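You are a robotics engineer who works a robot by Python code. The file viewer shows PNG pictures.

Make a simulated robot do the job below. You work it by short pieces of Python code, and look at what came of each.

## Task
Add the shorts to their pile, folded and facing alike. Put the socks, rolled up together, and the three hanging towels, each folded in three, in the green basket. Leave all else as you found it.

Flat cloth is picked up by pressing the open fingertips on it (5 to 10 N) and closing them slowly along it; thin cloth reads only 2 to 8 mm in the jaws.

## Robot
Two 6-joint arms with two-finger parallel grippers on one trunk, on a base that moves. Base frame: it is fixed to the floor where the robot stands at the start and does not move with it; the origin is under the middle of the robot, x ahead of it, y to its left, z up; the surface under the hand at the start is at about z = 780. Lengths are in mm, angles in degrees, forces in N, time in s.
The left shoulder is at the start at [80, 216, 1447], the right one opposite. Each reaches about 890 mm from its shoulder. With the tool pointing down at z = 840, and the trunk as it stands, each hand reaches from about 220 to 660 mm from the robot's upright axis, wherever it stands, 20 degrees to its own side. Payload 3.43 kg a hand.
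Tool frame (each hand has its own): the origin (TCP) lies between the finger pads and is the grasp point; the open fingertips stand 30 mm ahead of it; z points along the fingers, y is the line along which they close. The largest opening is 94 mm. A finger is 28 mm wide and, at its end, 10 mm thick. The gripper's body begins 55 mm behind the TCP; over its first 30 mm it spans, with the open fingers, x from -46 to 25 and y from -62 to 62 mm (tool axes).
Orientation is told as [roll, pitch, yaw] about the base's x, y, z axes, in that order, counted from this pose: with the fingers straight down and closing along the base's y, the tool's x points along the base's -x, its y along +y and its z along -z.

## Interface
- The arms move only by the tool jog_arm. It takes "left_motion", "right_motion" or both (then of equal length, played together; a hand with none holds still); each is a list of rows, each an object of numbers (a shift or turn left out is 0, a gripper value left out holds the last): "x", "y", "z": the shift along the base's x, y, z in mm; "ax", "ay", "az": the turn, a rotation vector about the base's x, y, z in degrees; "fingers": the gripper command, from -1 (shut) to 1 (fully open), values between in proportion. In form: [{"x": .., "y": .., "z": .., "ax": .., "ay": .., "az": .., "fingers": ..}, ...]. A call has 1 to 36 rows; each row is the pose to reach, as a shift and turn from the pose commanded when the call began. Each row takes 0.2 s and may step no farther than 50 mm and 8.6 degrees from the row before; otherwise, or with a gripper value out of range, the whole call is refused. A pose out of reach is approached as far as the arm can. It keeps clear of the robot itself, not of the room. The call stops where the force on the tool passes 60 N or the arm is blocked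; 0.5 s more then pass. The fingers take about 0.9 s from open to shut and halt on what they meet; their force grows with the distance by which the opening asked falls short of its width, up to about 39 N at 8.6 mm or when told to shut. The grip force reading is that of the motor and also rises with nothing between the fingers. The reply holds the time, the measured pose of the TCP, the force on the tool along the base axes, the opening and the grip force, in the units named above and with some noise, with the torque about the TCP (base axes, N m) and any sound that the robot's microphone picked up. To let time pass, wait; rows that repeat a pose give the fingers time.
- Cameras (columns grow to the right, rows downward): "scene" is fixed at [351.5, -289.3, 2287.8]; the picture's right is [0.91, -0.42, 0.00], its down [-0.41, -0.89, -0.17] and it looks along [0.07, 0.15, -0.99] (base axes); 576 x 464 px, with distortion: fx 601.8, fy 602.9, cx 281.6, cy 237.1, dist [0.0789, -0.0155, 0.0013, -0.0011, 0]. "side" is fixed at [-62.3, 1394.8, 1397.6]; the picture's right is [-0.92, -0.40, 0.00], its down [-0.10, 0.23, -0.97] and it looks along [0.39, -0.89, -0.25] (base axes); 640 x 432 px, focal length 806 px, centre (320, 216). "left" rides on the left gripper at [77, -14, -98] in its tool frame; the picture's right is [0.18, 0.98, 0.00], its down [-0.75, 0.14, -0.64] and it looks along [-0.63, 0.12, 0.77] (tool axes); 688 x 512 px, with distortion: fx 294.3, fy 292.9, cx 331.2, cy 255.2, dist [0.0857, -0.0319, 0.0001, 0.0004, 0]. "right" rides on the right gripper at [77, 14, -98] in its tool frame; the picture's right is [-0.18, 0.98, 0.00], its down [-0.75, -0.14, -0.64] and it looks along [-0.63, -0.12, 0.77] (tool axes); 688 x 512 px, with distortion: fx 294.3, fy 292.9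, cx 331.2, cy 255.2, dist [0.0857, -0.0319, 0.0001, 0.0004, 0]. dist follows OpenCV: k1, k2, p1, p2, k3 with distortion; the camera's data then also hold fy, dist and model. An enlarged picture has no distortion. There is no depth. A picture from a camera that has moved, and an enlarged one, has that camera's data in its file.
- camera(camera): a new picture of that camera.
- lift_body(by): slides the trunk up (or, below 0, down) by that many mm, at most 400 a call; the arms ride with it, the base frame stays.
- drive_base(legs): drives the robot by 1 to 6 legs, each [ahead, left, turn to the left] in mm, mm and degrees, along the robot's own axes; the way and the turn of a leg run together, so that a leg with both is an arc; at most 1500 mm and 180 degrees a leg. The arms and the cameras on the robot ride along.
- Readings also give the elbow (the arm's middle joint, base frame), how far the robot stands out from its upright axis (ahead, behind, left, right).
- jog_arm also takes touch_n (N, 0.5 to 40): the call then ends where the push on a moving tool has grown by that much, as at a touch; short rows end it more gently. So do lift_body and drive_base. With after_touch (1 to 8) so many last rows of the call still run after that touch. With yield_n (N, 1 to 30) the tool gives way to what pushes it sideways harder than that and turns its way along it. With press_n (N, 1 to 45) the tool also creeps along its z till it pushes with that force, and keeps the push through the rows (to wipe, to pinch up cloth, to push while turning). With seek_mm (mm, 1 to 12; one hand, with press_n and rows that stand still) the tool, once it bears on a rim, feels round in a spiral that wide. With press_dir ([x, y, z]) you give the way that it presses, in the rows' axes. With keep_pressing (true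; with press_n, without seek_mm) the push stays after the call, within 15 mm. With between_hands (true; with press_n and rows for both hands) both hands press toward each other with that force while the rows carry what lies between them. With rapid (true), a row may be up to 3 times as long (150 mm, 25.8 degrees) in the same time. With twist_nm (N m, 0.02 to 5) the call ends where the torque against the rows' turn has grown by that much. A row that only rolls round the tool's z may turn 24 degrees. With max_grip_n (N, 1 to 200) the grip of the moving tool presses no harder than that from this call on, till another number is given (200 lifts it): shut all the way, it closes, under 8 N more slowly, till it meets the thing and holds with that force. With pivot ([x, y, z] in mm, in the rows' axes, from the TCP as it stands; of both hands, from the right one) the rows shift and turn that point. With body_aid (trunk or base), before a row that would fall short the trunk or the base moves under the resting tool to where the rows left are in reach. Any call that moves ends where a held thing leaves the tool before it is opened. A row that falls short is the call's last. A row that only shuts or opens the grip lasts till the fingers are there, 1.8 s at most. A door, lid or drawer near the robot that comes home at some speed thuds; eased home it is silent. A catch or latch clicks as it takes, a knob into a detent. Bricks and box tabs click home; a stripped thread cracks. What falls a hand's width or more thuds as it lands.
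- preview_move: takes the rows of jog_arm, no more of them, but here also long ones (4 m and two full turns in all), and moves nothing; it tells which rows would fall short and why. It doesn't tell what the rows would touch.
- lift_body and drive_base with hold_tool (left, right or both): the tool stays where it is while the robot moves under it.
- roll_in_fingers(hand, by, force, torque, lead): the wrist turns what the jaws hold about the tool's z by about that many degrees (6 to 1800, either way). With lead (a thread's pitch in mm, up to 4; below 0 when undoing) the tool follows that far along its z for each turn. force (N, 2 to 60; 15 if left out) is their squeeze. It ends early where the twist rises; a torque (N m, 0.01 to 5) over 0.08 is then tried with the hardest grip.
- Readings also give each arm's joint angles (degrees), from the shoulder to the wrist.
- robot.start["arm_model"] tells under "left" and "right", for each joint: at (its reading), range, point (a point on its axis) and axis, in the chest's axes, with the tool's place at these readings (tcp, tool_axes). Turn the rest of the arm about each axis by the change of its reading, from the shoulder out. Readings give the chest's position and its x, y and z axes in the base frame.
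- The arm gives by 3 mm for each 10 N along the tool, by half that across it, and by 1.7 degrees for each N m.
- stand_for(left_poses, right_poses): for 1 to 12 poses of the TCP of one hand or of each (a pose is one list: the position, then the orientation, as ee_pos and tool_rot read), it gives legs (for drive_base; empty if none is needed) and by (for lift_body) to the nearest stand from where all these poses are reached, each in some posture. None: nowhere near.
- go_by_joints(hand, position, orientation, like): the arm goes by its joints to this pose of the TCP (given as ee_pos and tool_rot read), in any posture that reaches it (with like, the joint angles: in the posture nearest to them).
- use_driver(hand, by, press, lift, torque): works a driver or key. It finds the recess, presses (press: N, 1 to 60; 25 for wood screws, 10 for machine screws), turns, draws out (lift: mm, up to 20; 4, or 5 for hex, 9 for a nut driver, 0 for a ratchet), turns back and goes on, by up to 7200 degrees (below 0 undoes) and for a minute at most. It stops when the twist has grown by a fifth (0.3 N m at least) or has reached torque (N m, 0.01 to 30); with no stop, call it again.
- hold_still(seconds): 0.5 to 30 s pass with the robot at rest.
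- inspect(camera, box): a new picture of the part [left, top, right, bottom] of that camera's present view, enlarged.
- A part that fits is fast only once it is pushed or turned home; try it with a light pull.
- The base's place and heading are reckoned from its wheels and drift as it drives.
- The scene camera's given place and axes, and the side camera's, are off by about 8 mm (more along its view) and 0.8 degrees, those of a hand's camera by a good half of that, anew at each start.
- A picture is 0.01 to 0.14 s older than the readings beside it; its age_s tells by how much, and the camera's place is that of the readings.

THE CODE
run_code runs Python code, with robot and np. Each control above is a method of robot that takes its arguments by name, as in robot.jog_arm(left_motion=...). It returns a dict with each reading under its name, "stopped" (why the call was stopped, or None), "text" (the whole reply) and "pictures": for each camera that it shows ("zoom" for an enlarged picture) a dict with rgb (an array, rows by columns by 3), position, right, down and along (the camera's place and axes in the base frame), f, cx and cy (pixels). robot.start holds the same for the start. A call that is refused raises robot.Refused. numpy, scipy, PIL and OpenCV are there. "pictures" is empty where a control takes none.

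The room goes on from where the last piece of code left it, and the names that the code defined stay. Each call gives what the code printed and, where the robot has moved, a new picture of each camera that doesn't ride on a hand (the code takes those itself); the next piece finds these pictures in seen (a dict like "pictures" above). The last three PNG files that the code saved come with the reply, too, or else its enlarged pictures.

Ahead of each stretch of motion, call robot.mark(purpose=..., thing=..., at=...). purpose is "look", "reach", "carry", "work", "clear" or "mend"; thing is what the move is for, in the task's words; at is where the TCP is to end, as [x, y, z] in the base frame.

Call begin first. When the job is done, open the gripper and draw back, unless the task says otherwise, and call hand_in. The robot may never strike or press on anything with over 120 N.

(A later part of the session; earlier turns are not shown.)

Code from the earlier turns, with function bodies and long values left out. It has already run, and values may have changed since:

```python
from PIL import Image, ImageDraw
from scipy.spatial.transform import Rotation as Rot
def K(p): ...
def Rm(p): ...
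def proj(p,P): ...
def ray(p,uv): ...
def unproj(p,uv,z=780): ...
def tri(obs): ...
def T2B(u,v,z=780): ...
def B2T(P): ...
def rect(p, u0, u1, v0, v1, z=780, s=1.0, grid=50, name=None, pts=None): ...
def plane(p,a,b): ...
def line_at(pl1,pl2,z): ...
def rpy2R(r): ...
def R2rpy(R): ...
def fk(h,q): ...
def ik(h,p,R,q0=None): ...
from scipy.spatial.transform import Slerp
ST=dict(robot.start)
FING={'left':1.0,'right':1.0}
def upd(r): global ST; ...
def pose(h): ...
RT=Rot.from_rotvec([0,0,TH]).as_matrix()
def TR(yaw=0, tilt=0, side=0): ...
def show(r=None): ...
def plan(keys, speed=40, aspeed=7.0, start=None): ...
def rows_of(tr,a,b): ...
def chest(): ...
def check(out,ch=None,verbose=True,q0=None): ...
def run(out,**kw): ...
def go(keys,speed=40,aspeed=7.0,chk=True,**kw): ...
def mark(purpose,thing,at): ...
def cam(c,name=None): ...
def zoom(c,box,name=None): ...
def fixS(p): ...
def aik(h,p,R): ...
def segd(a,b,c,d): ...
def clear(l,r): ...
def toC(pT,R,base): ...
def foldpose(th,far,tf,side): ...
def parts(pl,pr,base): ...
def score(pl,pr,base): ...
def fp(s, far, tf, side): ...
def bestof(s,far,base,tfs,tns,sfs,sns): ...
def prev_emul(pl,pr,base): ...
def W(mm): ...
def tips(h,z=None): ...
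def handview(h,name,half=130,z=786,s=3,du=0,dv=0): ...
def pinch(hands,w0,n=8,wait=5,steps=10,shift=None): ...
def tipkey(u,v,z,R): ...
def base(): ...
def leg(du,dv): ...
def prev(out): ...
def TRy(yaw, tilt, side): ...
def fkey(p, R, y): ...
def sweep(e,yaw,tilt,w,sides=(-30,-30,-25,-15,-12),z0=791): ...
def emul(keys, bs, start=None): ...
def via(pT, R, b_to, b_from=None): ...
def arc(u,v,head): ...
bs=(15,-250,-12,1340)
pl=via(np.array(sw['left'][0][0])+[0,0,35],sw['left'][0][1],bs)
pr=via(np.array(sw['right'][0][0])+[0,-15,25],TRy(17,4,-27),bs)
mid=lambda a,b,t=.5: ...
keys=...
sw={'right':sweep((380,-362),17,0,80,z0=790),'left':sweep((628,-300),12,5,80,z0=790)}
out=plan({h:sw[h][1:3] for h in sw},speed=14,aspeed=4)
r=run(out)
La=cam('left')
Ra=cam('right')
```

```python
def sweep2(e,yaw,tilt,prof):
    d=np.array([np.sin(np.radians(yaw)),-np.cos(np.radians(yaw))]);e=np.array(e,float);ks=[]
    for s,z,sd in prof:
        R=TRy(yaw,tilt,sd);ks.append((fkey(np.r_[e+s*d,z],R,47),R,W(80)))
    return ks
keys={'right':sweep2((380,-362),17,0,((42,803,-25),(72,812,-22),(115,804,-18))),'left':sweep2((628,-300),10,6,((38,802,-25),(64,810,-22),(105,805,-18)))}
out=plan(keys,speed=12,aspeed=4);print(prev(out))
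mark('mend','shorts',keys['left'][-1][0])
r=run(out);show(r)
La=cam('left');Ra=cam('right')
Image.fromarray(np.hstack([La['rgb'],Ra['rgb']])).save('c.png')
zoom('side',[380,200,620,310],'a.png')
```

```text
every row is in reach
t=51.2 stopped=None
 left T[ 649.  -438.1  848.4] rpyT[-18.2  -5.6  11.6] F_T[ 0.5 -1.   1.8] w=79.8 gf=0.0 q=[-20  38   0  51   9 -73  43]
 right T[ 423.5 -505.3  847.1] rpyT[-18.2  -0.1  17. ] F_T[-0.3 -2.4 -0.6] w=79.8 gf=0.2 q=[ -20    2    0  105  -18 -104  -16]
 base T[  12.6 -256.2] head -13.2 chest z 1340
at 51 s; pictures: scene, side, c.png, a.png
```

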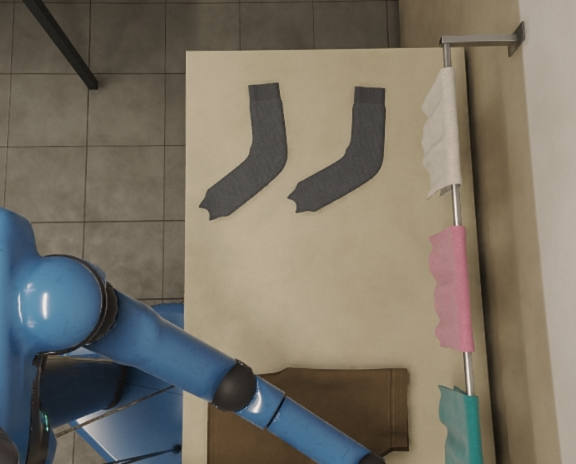

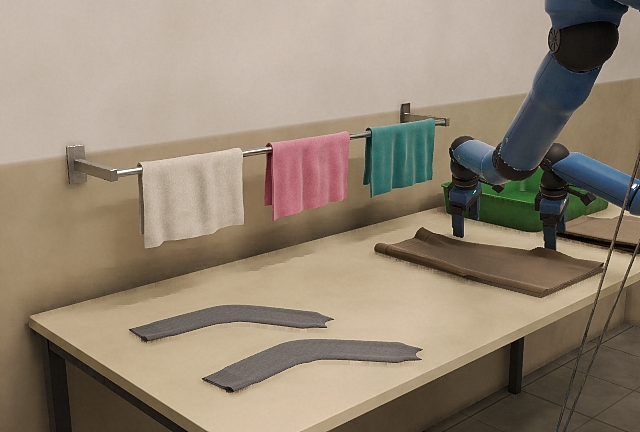

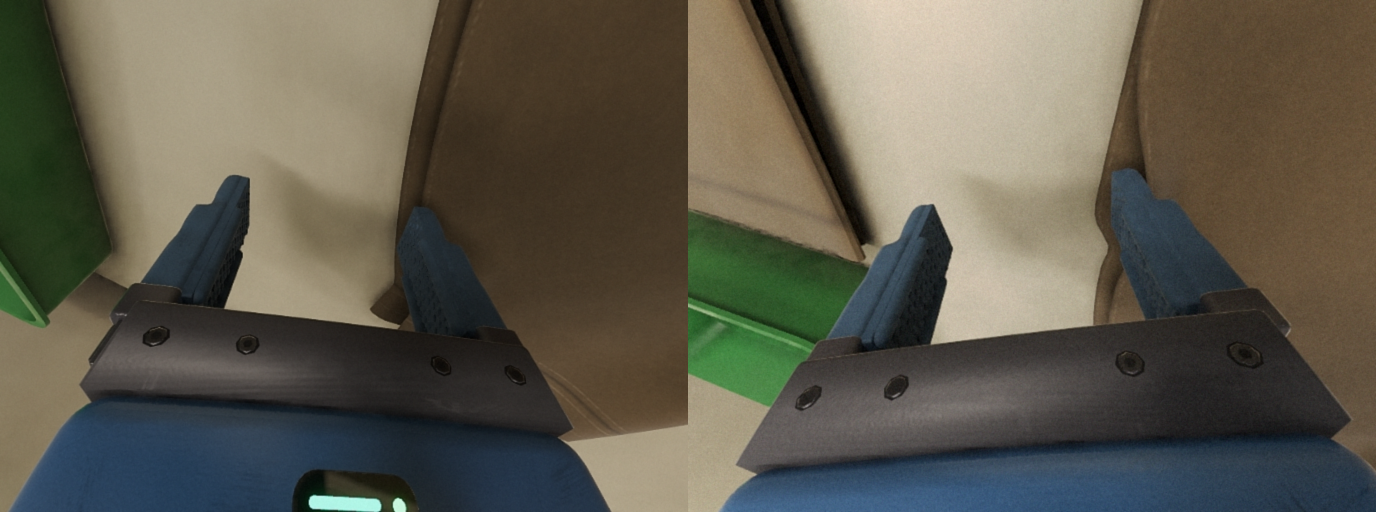

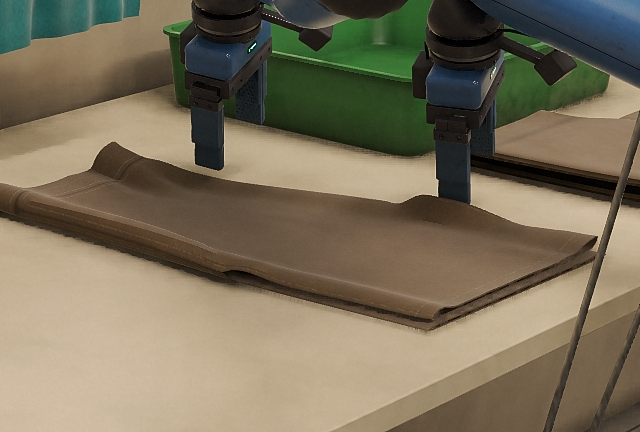

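```python
keys={'left':[((635,-430,885),TRy(0,8,-12),W(80)),((480,-225,880),TR(-90,0),W(80))],
      'right':[((428,-515,878),TRy(28,3,-12),W(80)),((480,-400,880),TR(90,0),W(80))]}
out=plan(keys,aspeed=8);check(out);print(prev(out))
mark('reach','shorts',keys['left'][-1][0])
r=run(out);show(r)
La=cam('left');Ra=cam('right')
rect(La,220,800,-560,-120,z=792,s=1.6,grid=20,name='a.png',pts=np.r_[B2T(tips('left')),B2T(tips('right'))][:,:2])
rect(Ra,220,800,-560,-120,z=792,s=1.6,grid=20,name='b.png',pts=np.r_[B2T(tips('left')),B2T(tips('right'))][:,:2])
Image.fromarray(np.hstack([La['rgb'],Ra['rgb']])).save('c.png')
```

```text
left rows 14 ik err max 0.4 at 14 qmin [ -21.    6.    0.   51.   -0. -115.  -65.] qmax [-12.  39.   0. 109.   9. -73.  43.] elbow zmin 984
right rows 14 ik err max 0.0 at 1 qmin [ -24.    2.    0.   95.  -18. -111.  -79.] qmax [ -13.   17.    0.  112.    0. -103.  -16.] elbow zmin 980
arm-arm min 169 at 12
every row is in reach
t=54.9 stopped=None
 left T[ 480.2 -225.4  879.7] rpyT[  0.1  -0.1 -90. ] F_T[-1.6 -0.6  0.6] w=79.8 gf=0.1 q=[ -12    6    0  110    0 -115  -65]
 right T[ 480.6 -400.   879.9] rpyT[ 0.3  0.1 89.8] F_T[ 0.7 -1.5 -0.2] w=79.8 gf=0.1 q=[ -24   17    0   95    0 -112  -79]
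 base T[  12.6 -256.2] head -13.2 chest z 1340
at 55 s; pictures: scene, side, a.png, b.png, c.png
```

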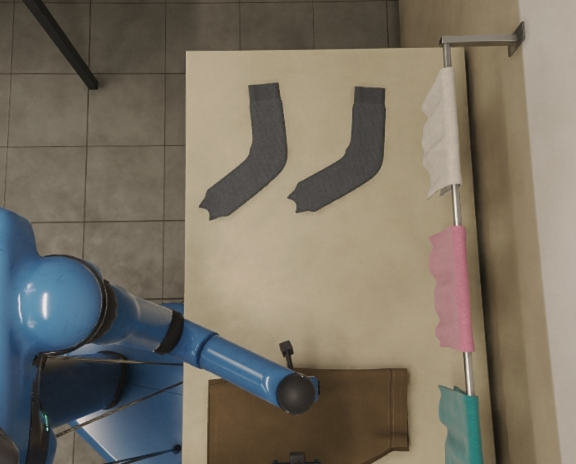

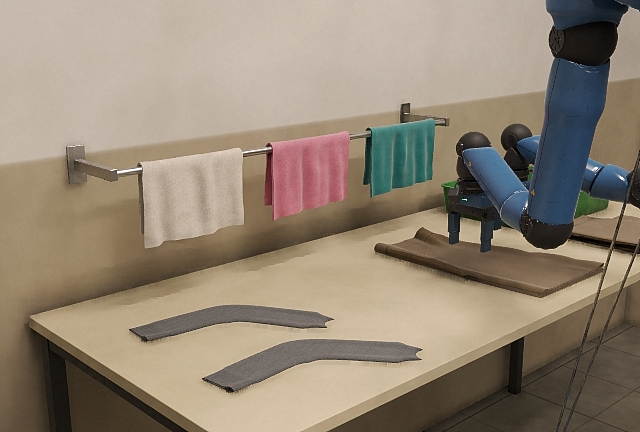

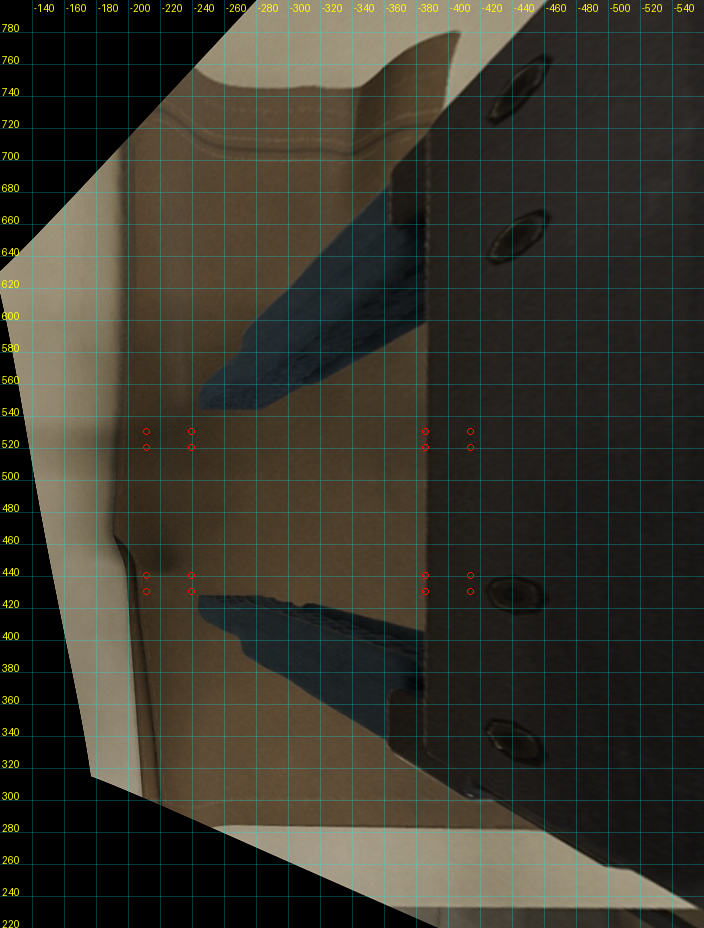

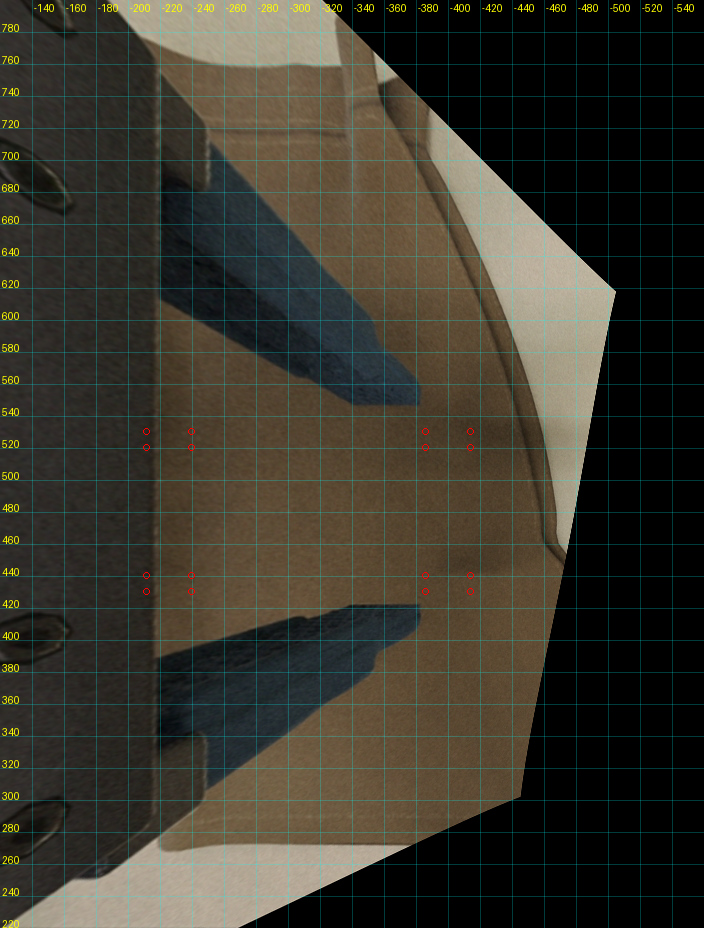

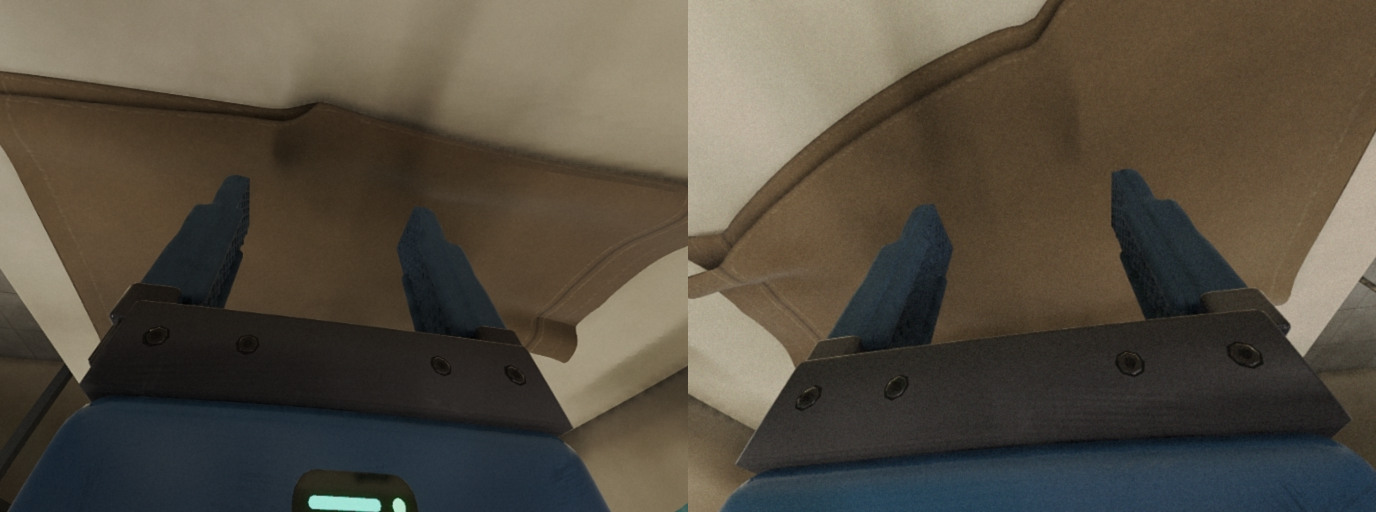

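```python
def pinch(hands,w0,n=8,wait=4,step=12,last=16):
    rows={}
    ws=list(np.arange(w0-step,last-0.1,-step))
    for h in hands:
        rows[h+'_motion']=[dict(fingers=W(w0))]*wait+[dict(fingers=float(W(w))) for w in ws]+[dict(fingers=-1.)]*2;FING[h]=-1.
    r=upd(robot.jog_arm(**rows,press_n=n));show(r);return r
mark('reach','shorts',(482,-234,822))
r=go({'left':[((482,-234,823),TR(-90,0),W(80))],'right':[((482,-416,823),TR(90,0),W(80))]},speed=22);show(r)
mark('work','shorts',(482,-234,816))
r=pinch(['left','right'],80,n=9)
La=cam('left');Ra=cam('right')
Image.fromarray(np.hstack([La['rgb'],Ra['rgb']])).save('c.png')
zoom('side',[380,200,620,310],'a.png')
```

```text
t=56.0 stopped=None
 left T[ 482.4 -233.9  823.1] rpyT[  0.    0.  -89.9] F_T[-0.1  2.2  0.1] w=79.8 gf=0.0 q=[ -13    4    0  100    0 -105  -64]
 right T[ 481.6 -416.1  823.6] rpyT[-0.1  0.2 90.4] F_T[ 0.3 -1.5 -0.9] w=79.8 gf=0.0 q=[ -22   15    0   87    0 -102  -82]
 base T[  12.6 -256.2] head -13.2 chest z 1340
t=60.5 stopped=None
 left T[ 482.1 -233.9  815.3] rpyT[  0.3   0.1 -89.8] F_T[-0.8 -0.2  9. ] w=14.8 gf=34.2 q=[ -13    4    0   99    0 -103  -63]
 right T[ 482.8 -415.5  814.7] rpyT[-0.3  0.1 90. ] F_T[ 1.8 -1.9 10.2] w=13.3 gf=38.6 q=[ -22   15    0   85    0 -100  -81]
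 base T[  12.6 -256.2] head -13.2 chest z 1340
at 61 s; pictures: scene, side, c.png, a.png
```

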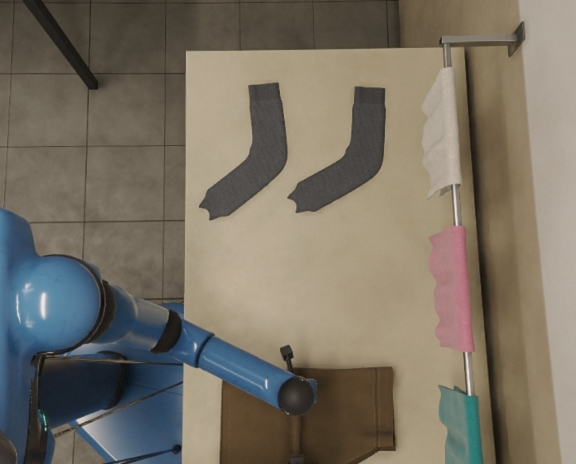

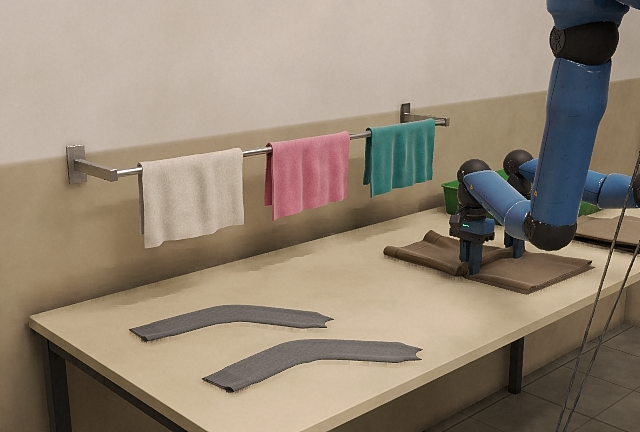

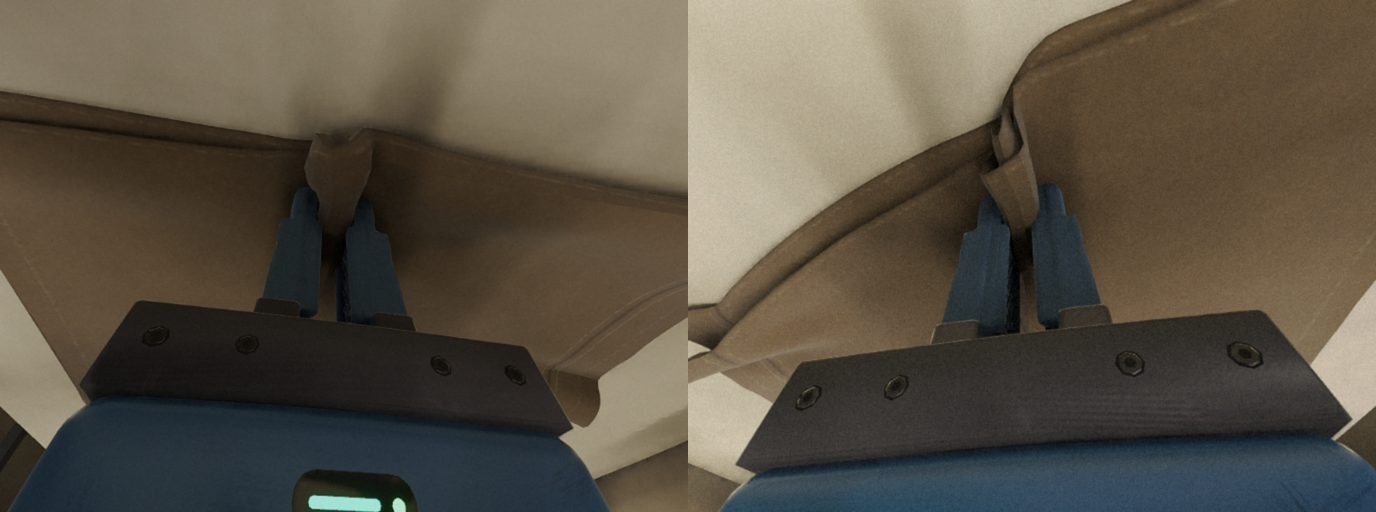

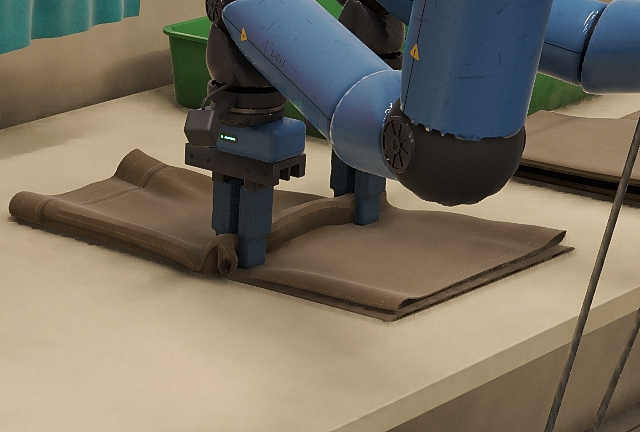

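```python
mark('carry','shorts',(482,-234,980))
r=upd(robot.lift_body(by=165));show(r)
Zs=zoom('side',[500,250,640,400],'b.png')
def TX(yaw,tilt): return TR(yaw,tilt)
def laykeys(vl,vr,prof):
    return {'left':[((u,vl,z),TX(-90,t),-1) for u,z,t in prof],'right':[((u,vr,z),TX(90,t),-1) for u,z,t in prof]}
prof=[(490,1110,15),(470,1040,20),(400,985,32),(320,915,45),(265,850,58)]
for bs in((-130,-760,0,1505),(-170,-760,0,1505),(-170,-706,-13,1505),(-130,-706,-13,1505)):
    print(bs,emul(laykeys(-684,-866,prof),bs))
zoom('side',[380,150,620,310],'a.png')
```

```text
t=63.2 stopped=None
 left T[ 482.5 -233.9  975.3] rpyT[  0.1   0.2 -89.8] F_T[-0.2 -0.5 -0.8] w=14.1 gf=30.9 q=[ -13    4    0   99    0 -103  -63]
 right T[ 482.1 -415.8  973.9] rpyT[ 0.2  0.  90. ] F_T[ 1.8 -1.5 -0.2] w=12.9 gf=39.1 q=[ -22   15    0   85    0 -100  -81]
 base T[  12.6 -256.2] head -13.2 chest z 1505
(-130, -760, 0, 1505) every row is in reach
(-170, -760, 0, 1505) every row is in reach
(-170, -706, -13, 1505) every row is in reach
(-130, -706, -13, 1505) every row is in reach
at 63 s; pictures: scene, side, b.png, a.png
```

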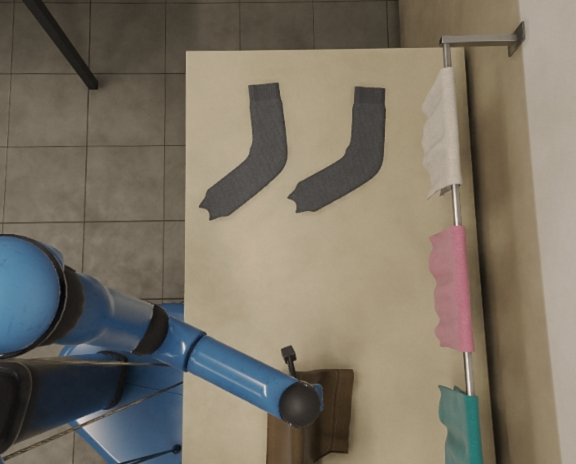

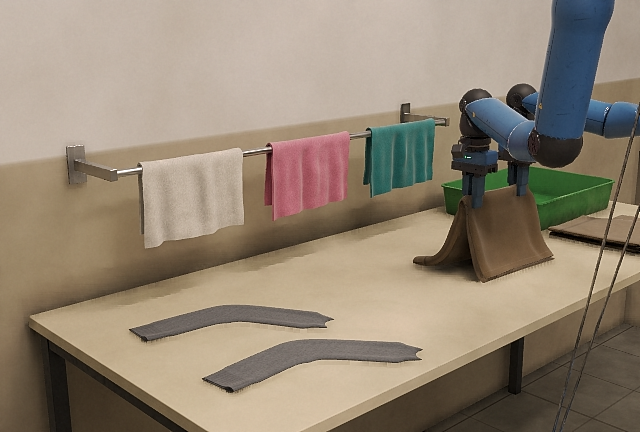

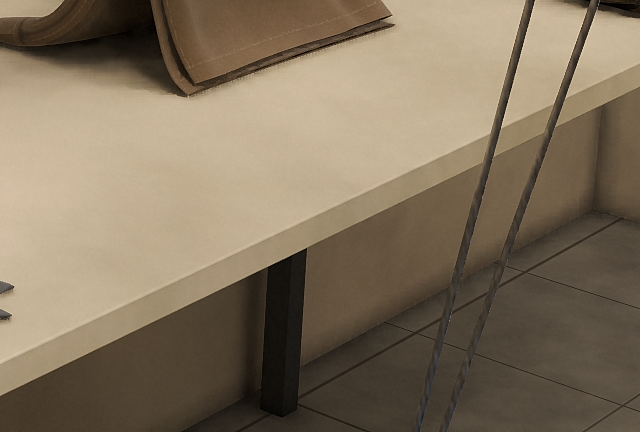

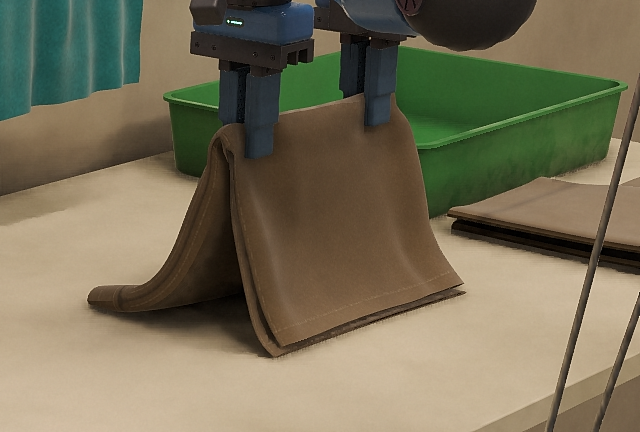

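```python
keys=laykeys(-234,-416,[(500,1050,8),(520,1112,17)])
out=plan(keys,speed=25,aspeed=4);print(prev(out))
mark('carry','shorts',(520,-234,1112))
r=run(out);show(r)
zoom('side',[380,100,620,300],'a.png')
```

```text
every row is in reach
t=66.5 stopped=None
 left T[ 520.1 -234.  1112.4] rpyT[ 16.6  -0.1 -90.1] F_T[-0.8 -0.5 -0.8] w=14.1 gf=30.8 q=[ -14    8    0  119   -8 -111  -66]
 right T[ 519.5 -416.7 1113.2] rpyT[-17.    0.2  89.9] F_T[ 1.7 -1.1 -1.7] w=9.9 gf=36.0 q=[ -23   16    0  107   -3 -106  -82]
 base T[  12.6 -256.2] head -13.2 chest z 1505
at 67 s; pictures: scene, side, a.png
```

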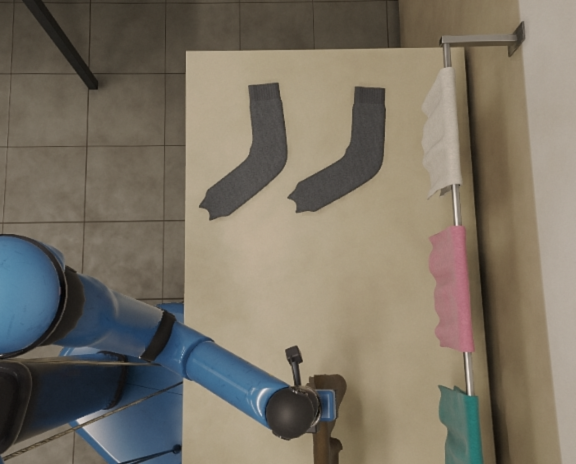

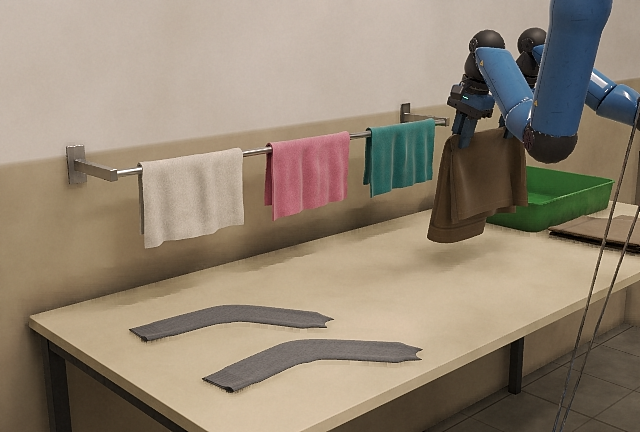

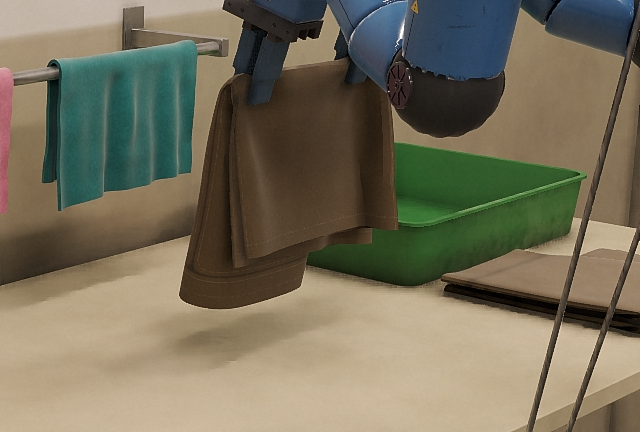

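```python
La=cam('left');Ra=cam('right');show()
Image.fromarray(np.hstack([La['rgb'],Ra['rgb']])).save('c.png')
zoom('side',[420,110,560,250],'a.png')
zoom('scene',[260,340,400,464],'b.png')
```

```text
t=66.5 stopped=None
 left T[ 520.1 -234.  1112.4] rpyT[ 16.6  -0.1 -90.1] F_T[-0.8 -0.5 -0.8] w=14.1 gf=30.8 q=[ -14    8    0  119   -8 -111  -66]
 right T[ 519.5 -416.7 1113.2] rpyT[-17.    0.2  89.9] F_T[ 1.7 -1.1 -1.7] w=9.9 gf=36.0 q=[ -23   16    0  107   -3 -106  -82]
 base T[  12.6 -256.2] head -13.2 chest z 1505
at 69 s; pictures: c.png, a.png, b.png
```

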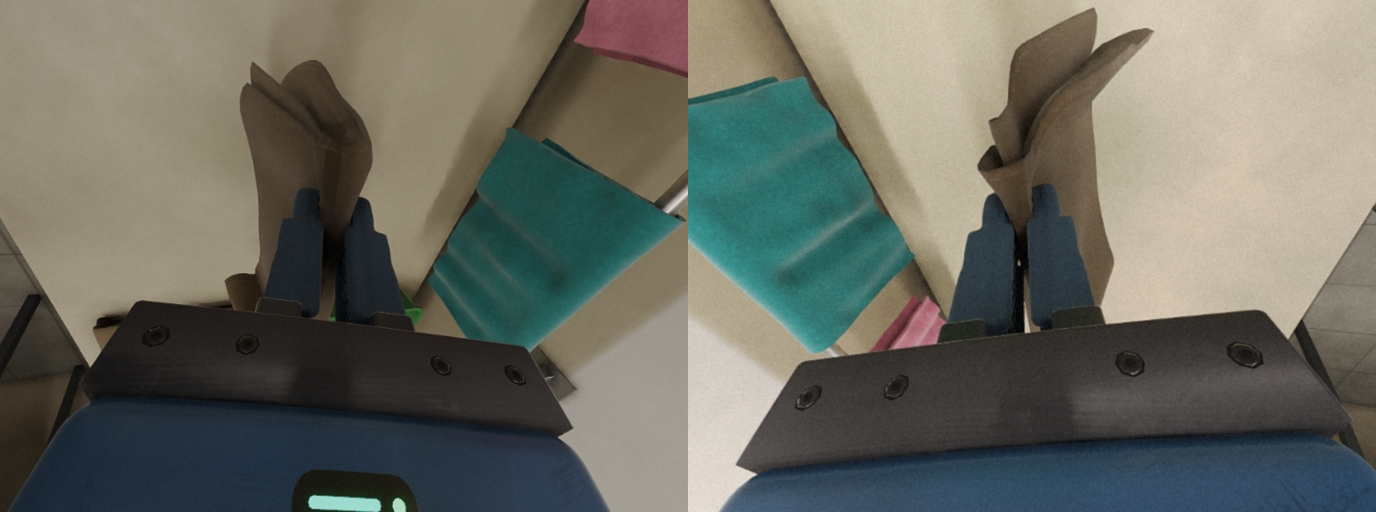

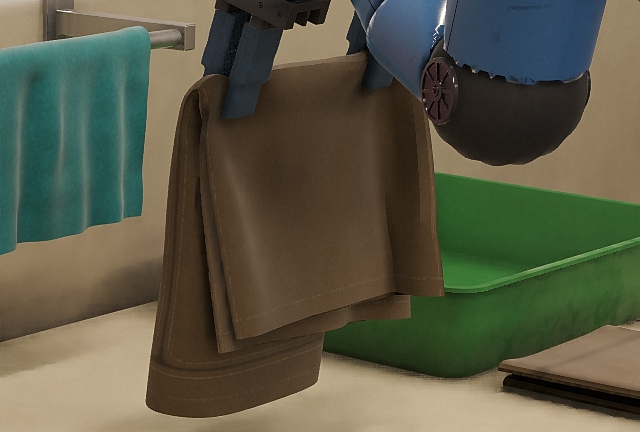

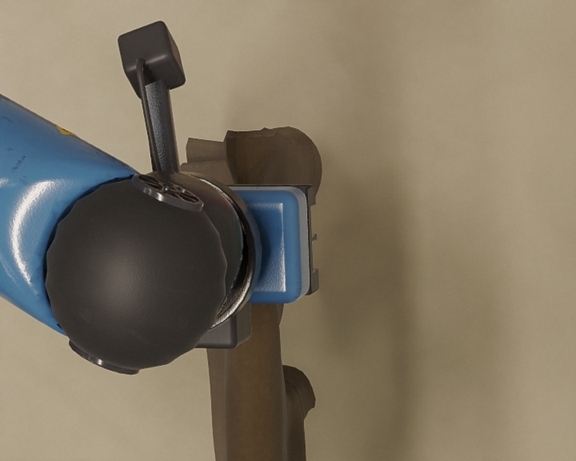

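```python
mark('carry','shorts',(385,-686,1112))
r=upd(robot.drive_base(legs=[leg(-135,-452)]));show(r)
La=cam('left');Ra=cam('right')
Image.fromarray(np.hstack([La['rgb'],Ra['rgb']])).save('c.png')
zoom('side',[480,100,640,260],'a.png')
rect(La,180,650,-1000,-560,z=812,s=1.6,grid=20,name='b1.png');rect(Ra,180,650,-1000,-560,z=812,s=1.6,grid=20,name='b2.png')
Image.fromarray(np.hstack([np.array(Image.open('b1.png')),np.array(Image.open('b2.png'))])).save('b.png')
import os;os.remove('b1.png');os.remove('b2.png')
```

```text
t=73.2 stopped=None
 left T[ 385.1 -677.7 1112.7] rpyT[ 16.6   0.  -90.3] F_T[-2.  -1.  -0.7] w=14.1 gf=30.6 q=[ -14    8    0  119   -8 -111  -66]
 right T[ 383.9 -860.5 1113.2] rpyT[-17.    0.1  89.7] F_T[ 2.3 -1.5  0. ] w=9.9 gf=35.8 q=[ -23   16    0  107   -3 -106  -82]
 base T[-122.4 -695.4] head -13.6 chest z 1505
at 74 s; pictures: scene, side, c.png, a.png, b.png
```

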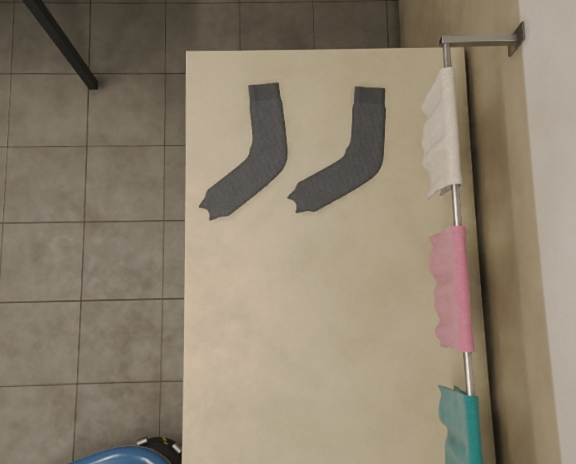

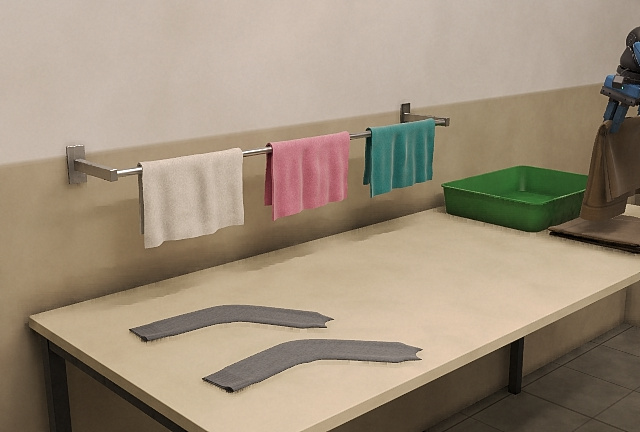

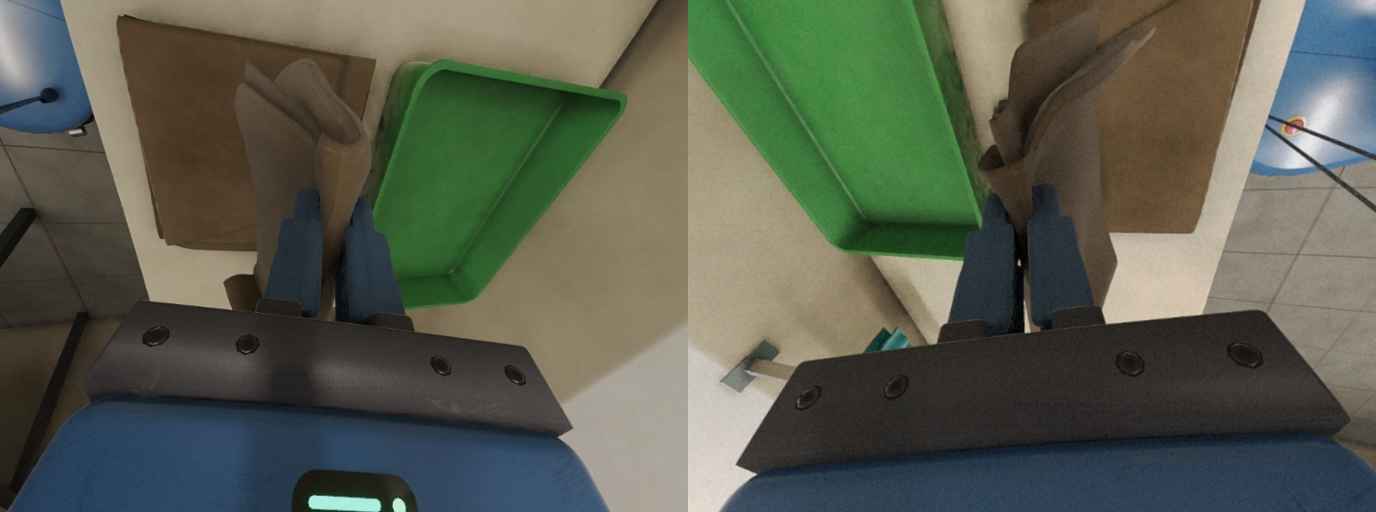

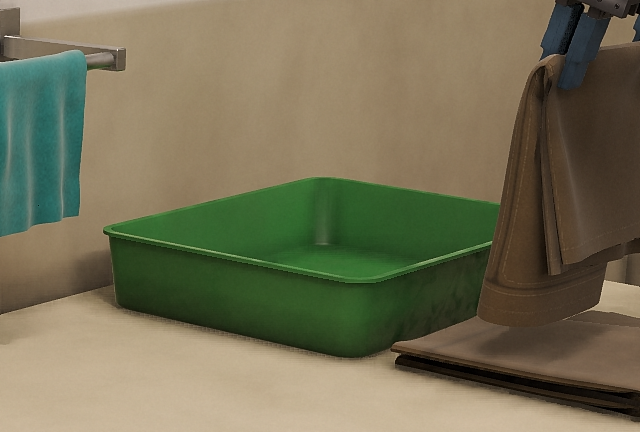

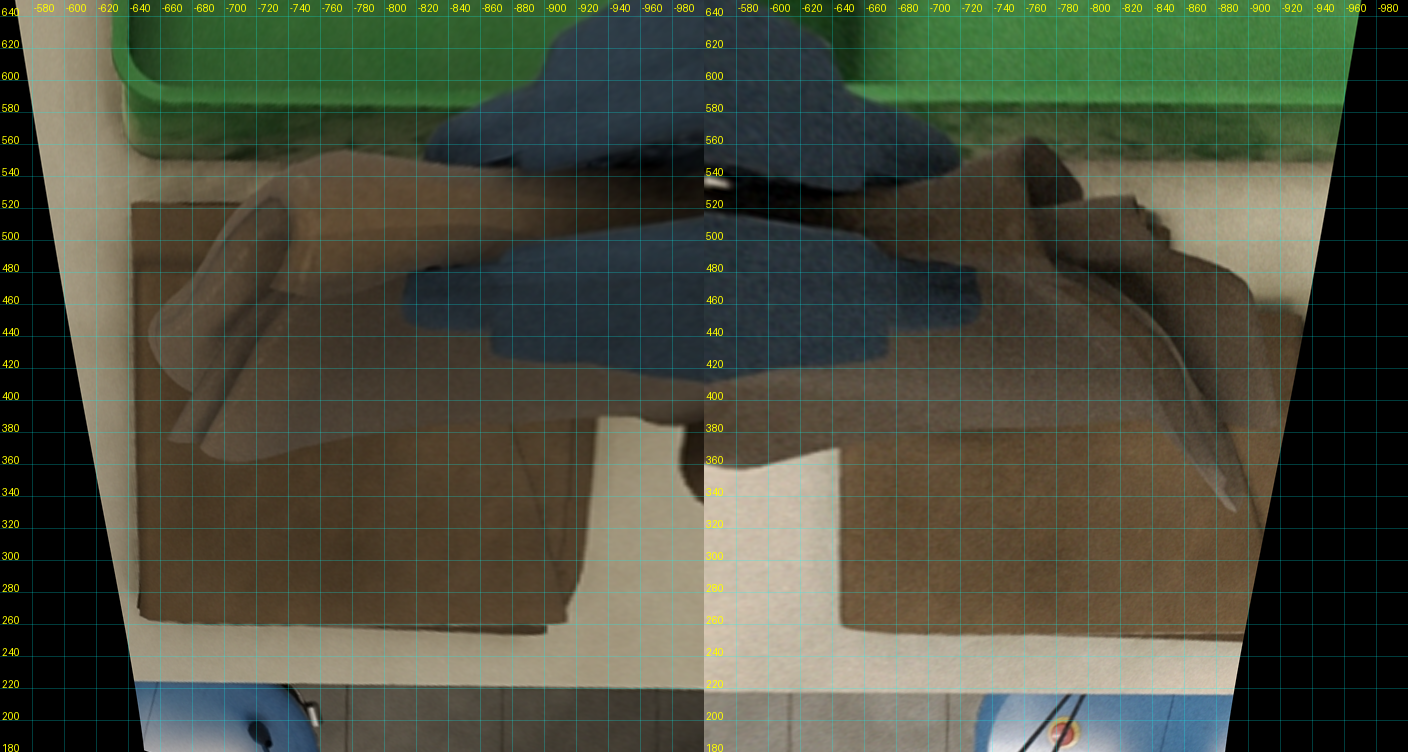

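```python
keys=laykeys(-686,-868,[(470,1112,24),(494,1088,28),(466,1025,40)])
out=plan(keys,speed=18,aspeed=4);print(prev(out))
mark('carry','shorts',(466,-686,1025))
r=run(out);show(r)
La=cam('left');Ra=cam('right')
Image.fromarray(np.hstack([La['rgb'],Ra['rgb']])).save('c.png')
zoom('side',[510,130,640,260],'a.png')
```

```text
every row is in reach
t=76.4 stopped=None
 left T[ 465.9 -685.4 1024.6] rpyT[ 39.7   0.1 -90. ] F_T[-1.3  0.4  1.1] w=12.2 gf=23.5 q=[-15   3   0 100 -19 -68 -60]
 right T[ 465.7 -867.3 1024.4] rpyT[-40.   0.  90.] F_T[ 1.4 -2.6 -0.8] w=8.7 gf=30.6 q=[-21  12   0  88  -6 -61 -81]
 base T[-122.4 -695.3] head -13.6 chest z 1505
at 77 s; pictures: scene, side, c.png, a.png
```

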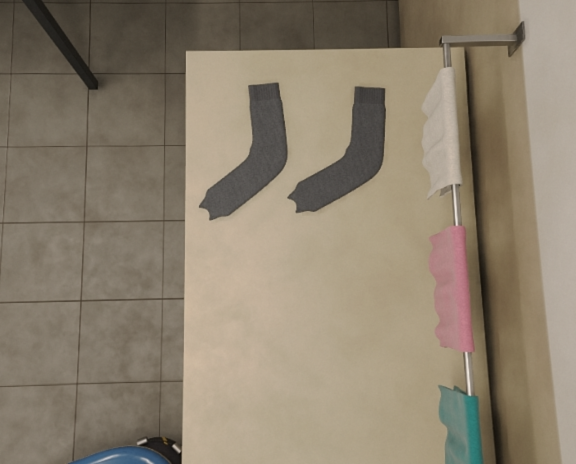

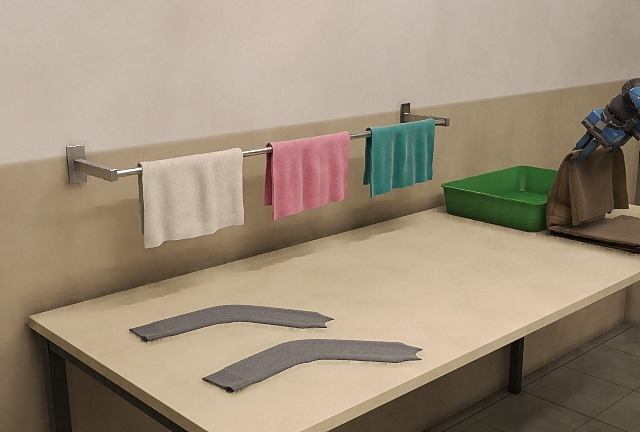

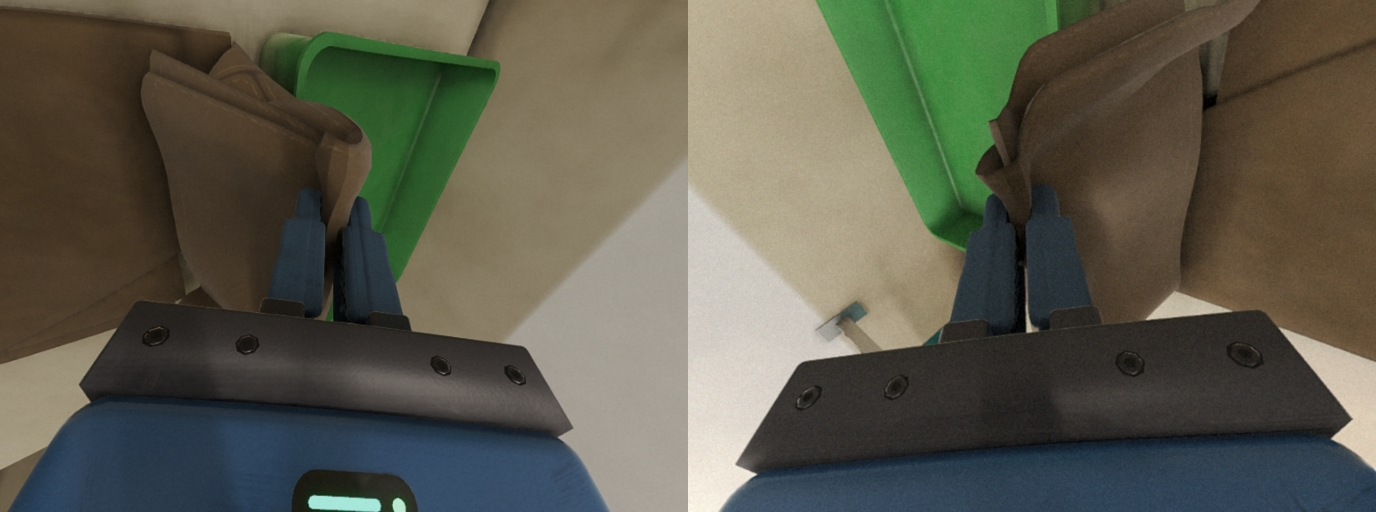

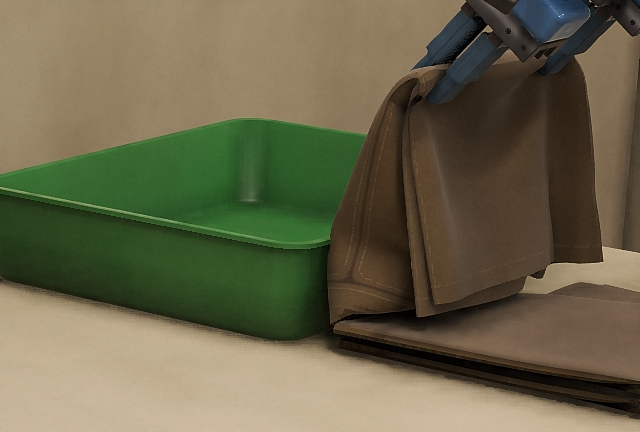

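```python
keys=laykeys(-686,-868,[(436,1003,38),(380,982,39),(335,945,44)])
out=plan(keys,speed=16,aspeed=4);print(prev(out))
mark('carry','shorts',(335,-686,945))
r=run(out);show(r)
La=cam('left');Ra=cam('right')
Image.fromarray(np.hstack([La['rgb'],Ra['rgb']])).save('c.png')
zoom('side',[520,160,640,260],'a.png')
```

```text
every row is in reach
t=80.4 stopped=None
 left T[ 335.1 -685.8  944.8] rpyT[ 44.2  -0.2 -90.1] F_T[-2.2  0.9  0.5] w=9.5 gf=38.5 q=[-30 -15   0 102 -35 -57 -35]
 right T[ 335.2 -867.4  945.5] rpyT[-43.9   0.   89.9] F_T[ 1.9 -2.8 -0.7] w=8.7 gf=31.3 q=[-25  -9   0  97 -11 -45 -74]
 base T[-122.3 -695.3] head -13.6 chest z 1505
at 80 s; pictures: scene, side, c.png, a.png
```

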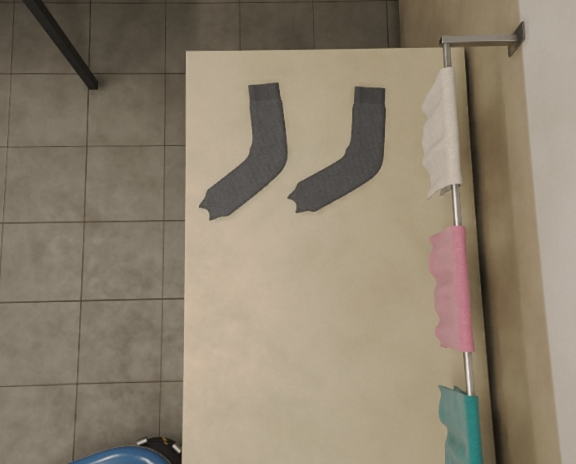

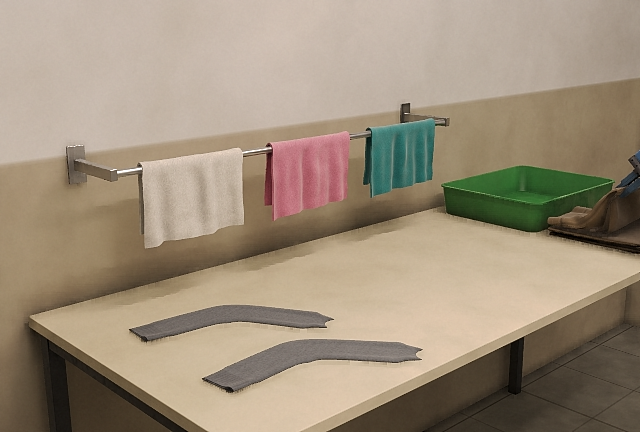

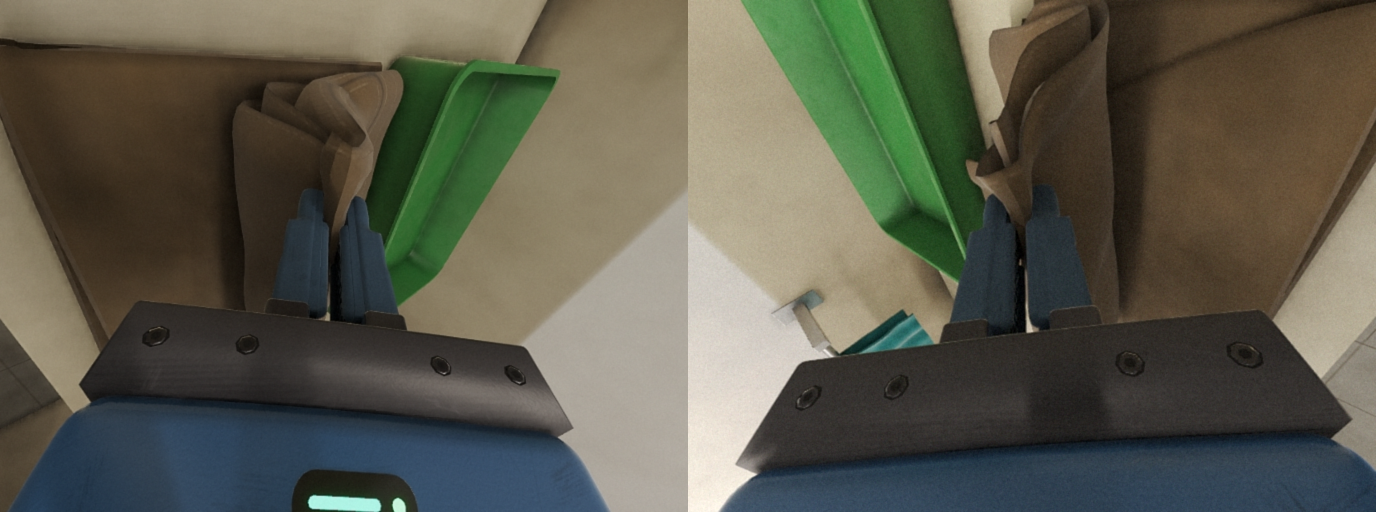

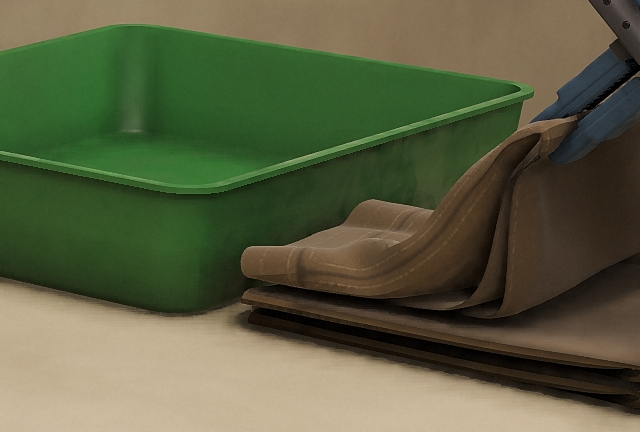

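```python
Zl=zoom('left',[200,40,420,200],'a.png');Zr=zoom('right',[270,0,470,150],'b.png')
print(np.round(B2T(unproj(La,[(243,101),(266,83),(381,65),(400,75)],815))))
print(np.round(B2T(unproj(Ra,[(420,10),(422,100),(432,300)],818))))
```

```text
[[ 374. -668.  815.]
 [ 392. -657.  815.]
 [ 512. -643.  815.]
 [ 546. -650.  815.]]
[[ 374. -930.  818.]
 [ 372. -886.  818.]
 [ 357. -697.  818.]]
at 80 s; pictures: a.png, b.png
```

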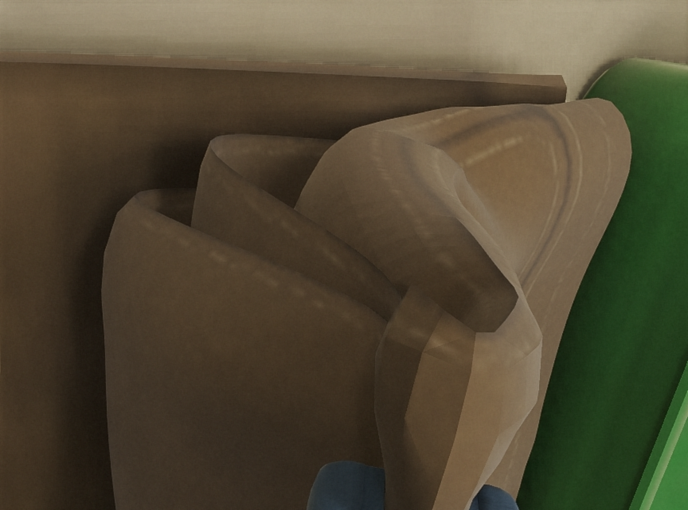

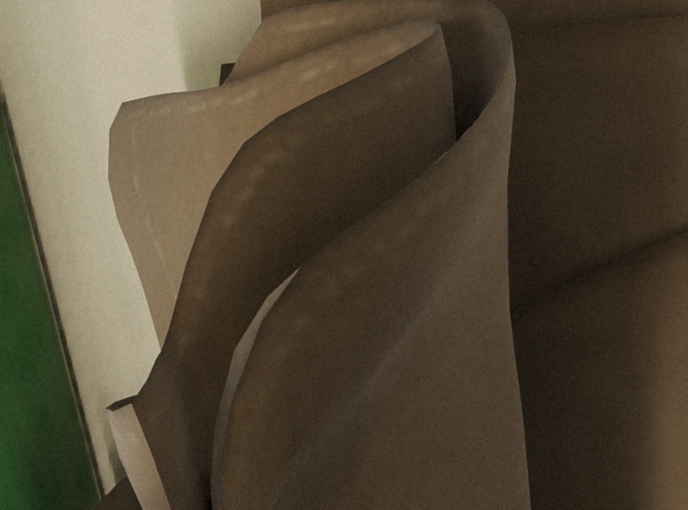

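```python
keys=laykeys(-685,-867,[(292,897,53),(256,850,62)])
out=plan(keys,speed=16,aspeed=4);print(prev(out))
mark('carry','shorts',(256,-685,850))
r=run(out);show(r)
La=cam('left');Ra=cam('right')
Image.fromarray(np.hstack([La['rgb'],Ra['rgb']])).save('c.png')
zoom('side',[520,170,640,260],'a.png')
```

```text
every row is in reach
t=83.1 stopped=None
 left T[ 255.5 -684.9  851.1] rpyT[ 62.   -0.2 -90.1] F_T[-0.3 -2.3  2. ] w=8.4 gf=37.8 q=[-55 -15   0  74 -74 -59  22]
 right T[ 256.7 -866.7  850.7] rpyT[-62.1   0.2  90.2] F_T[-0.1 -3.  -0.2] w=8.7 gf=30.4 q=[ -32  -17    0   74 -100  -17   19]
 base T[-122.4 -695.4] head -13.6 chest z 1505
at 83 s; pictures: scene, side, c.png, a.png
```

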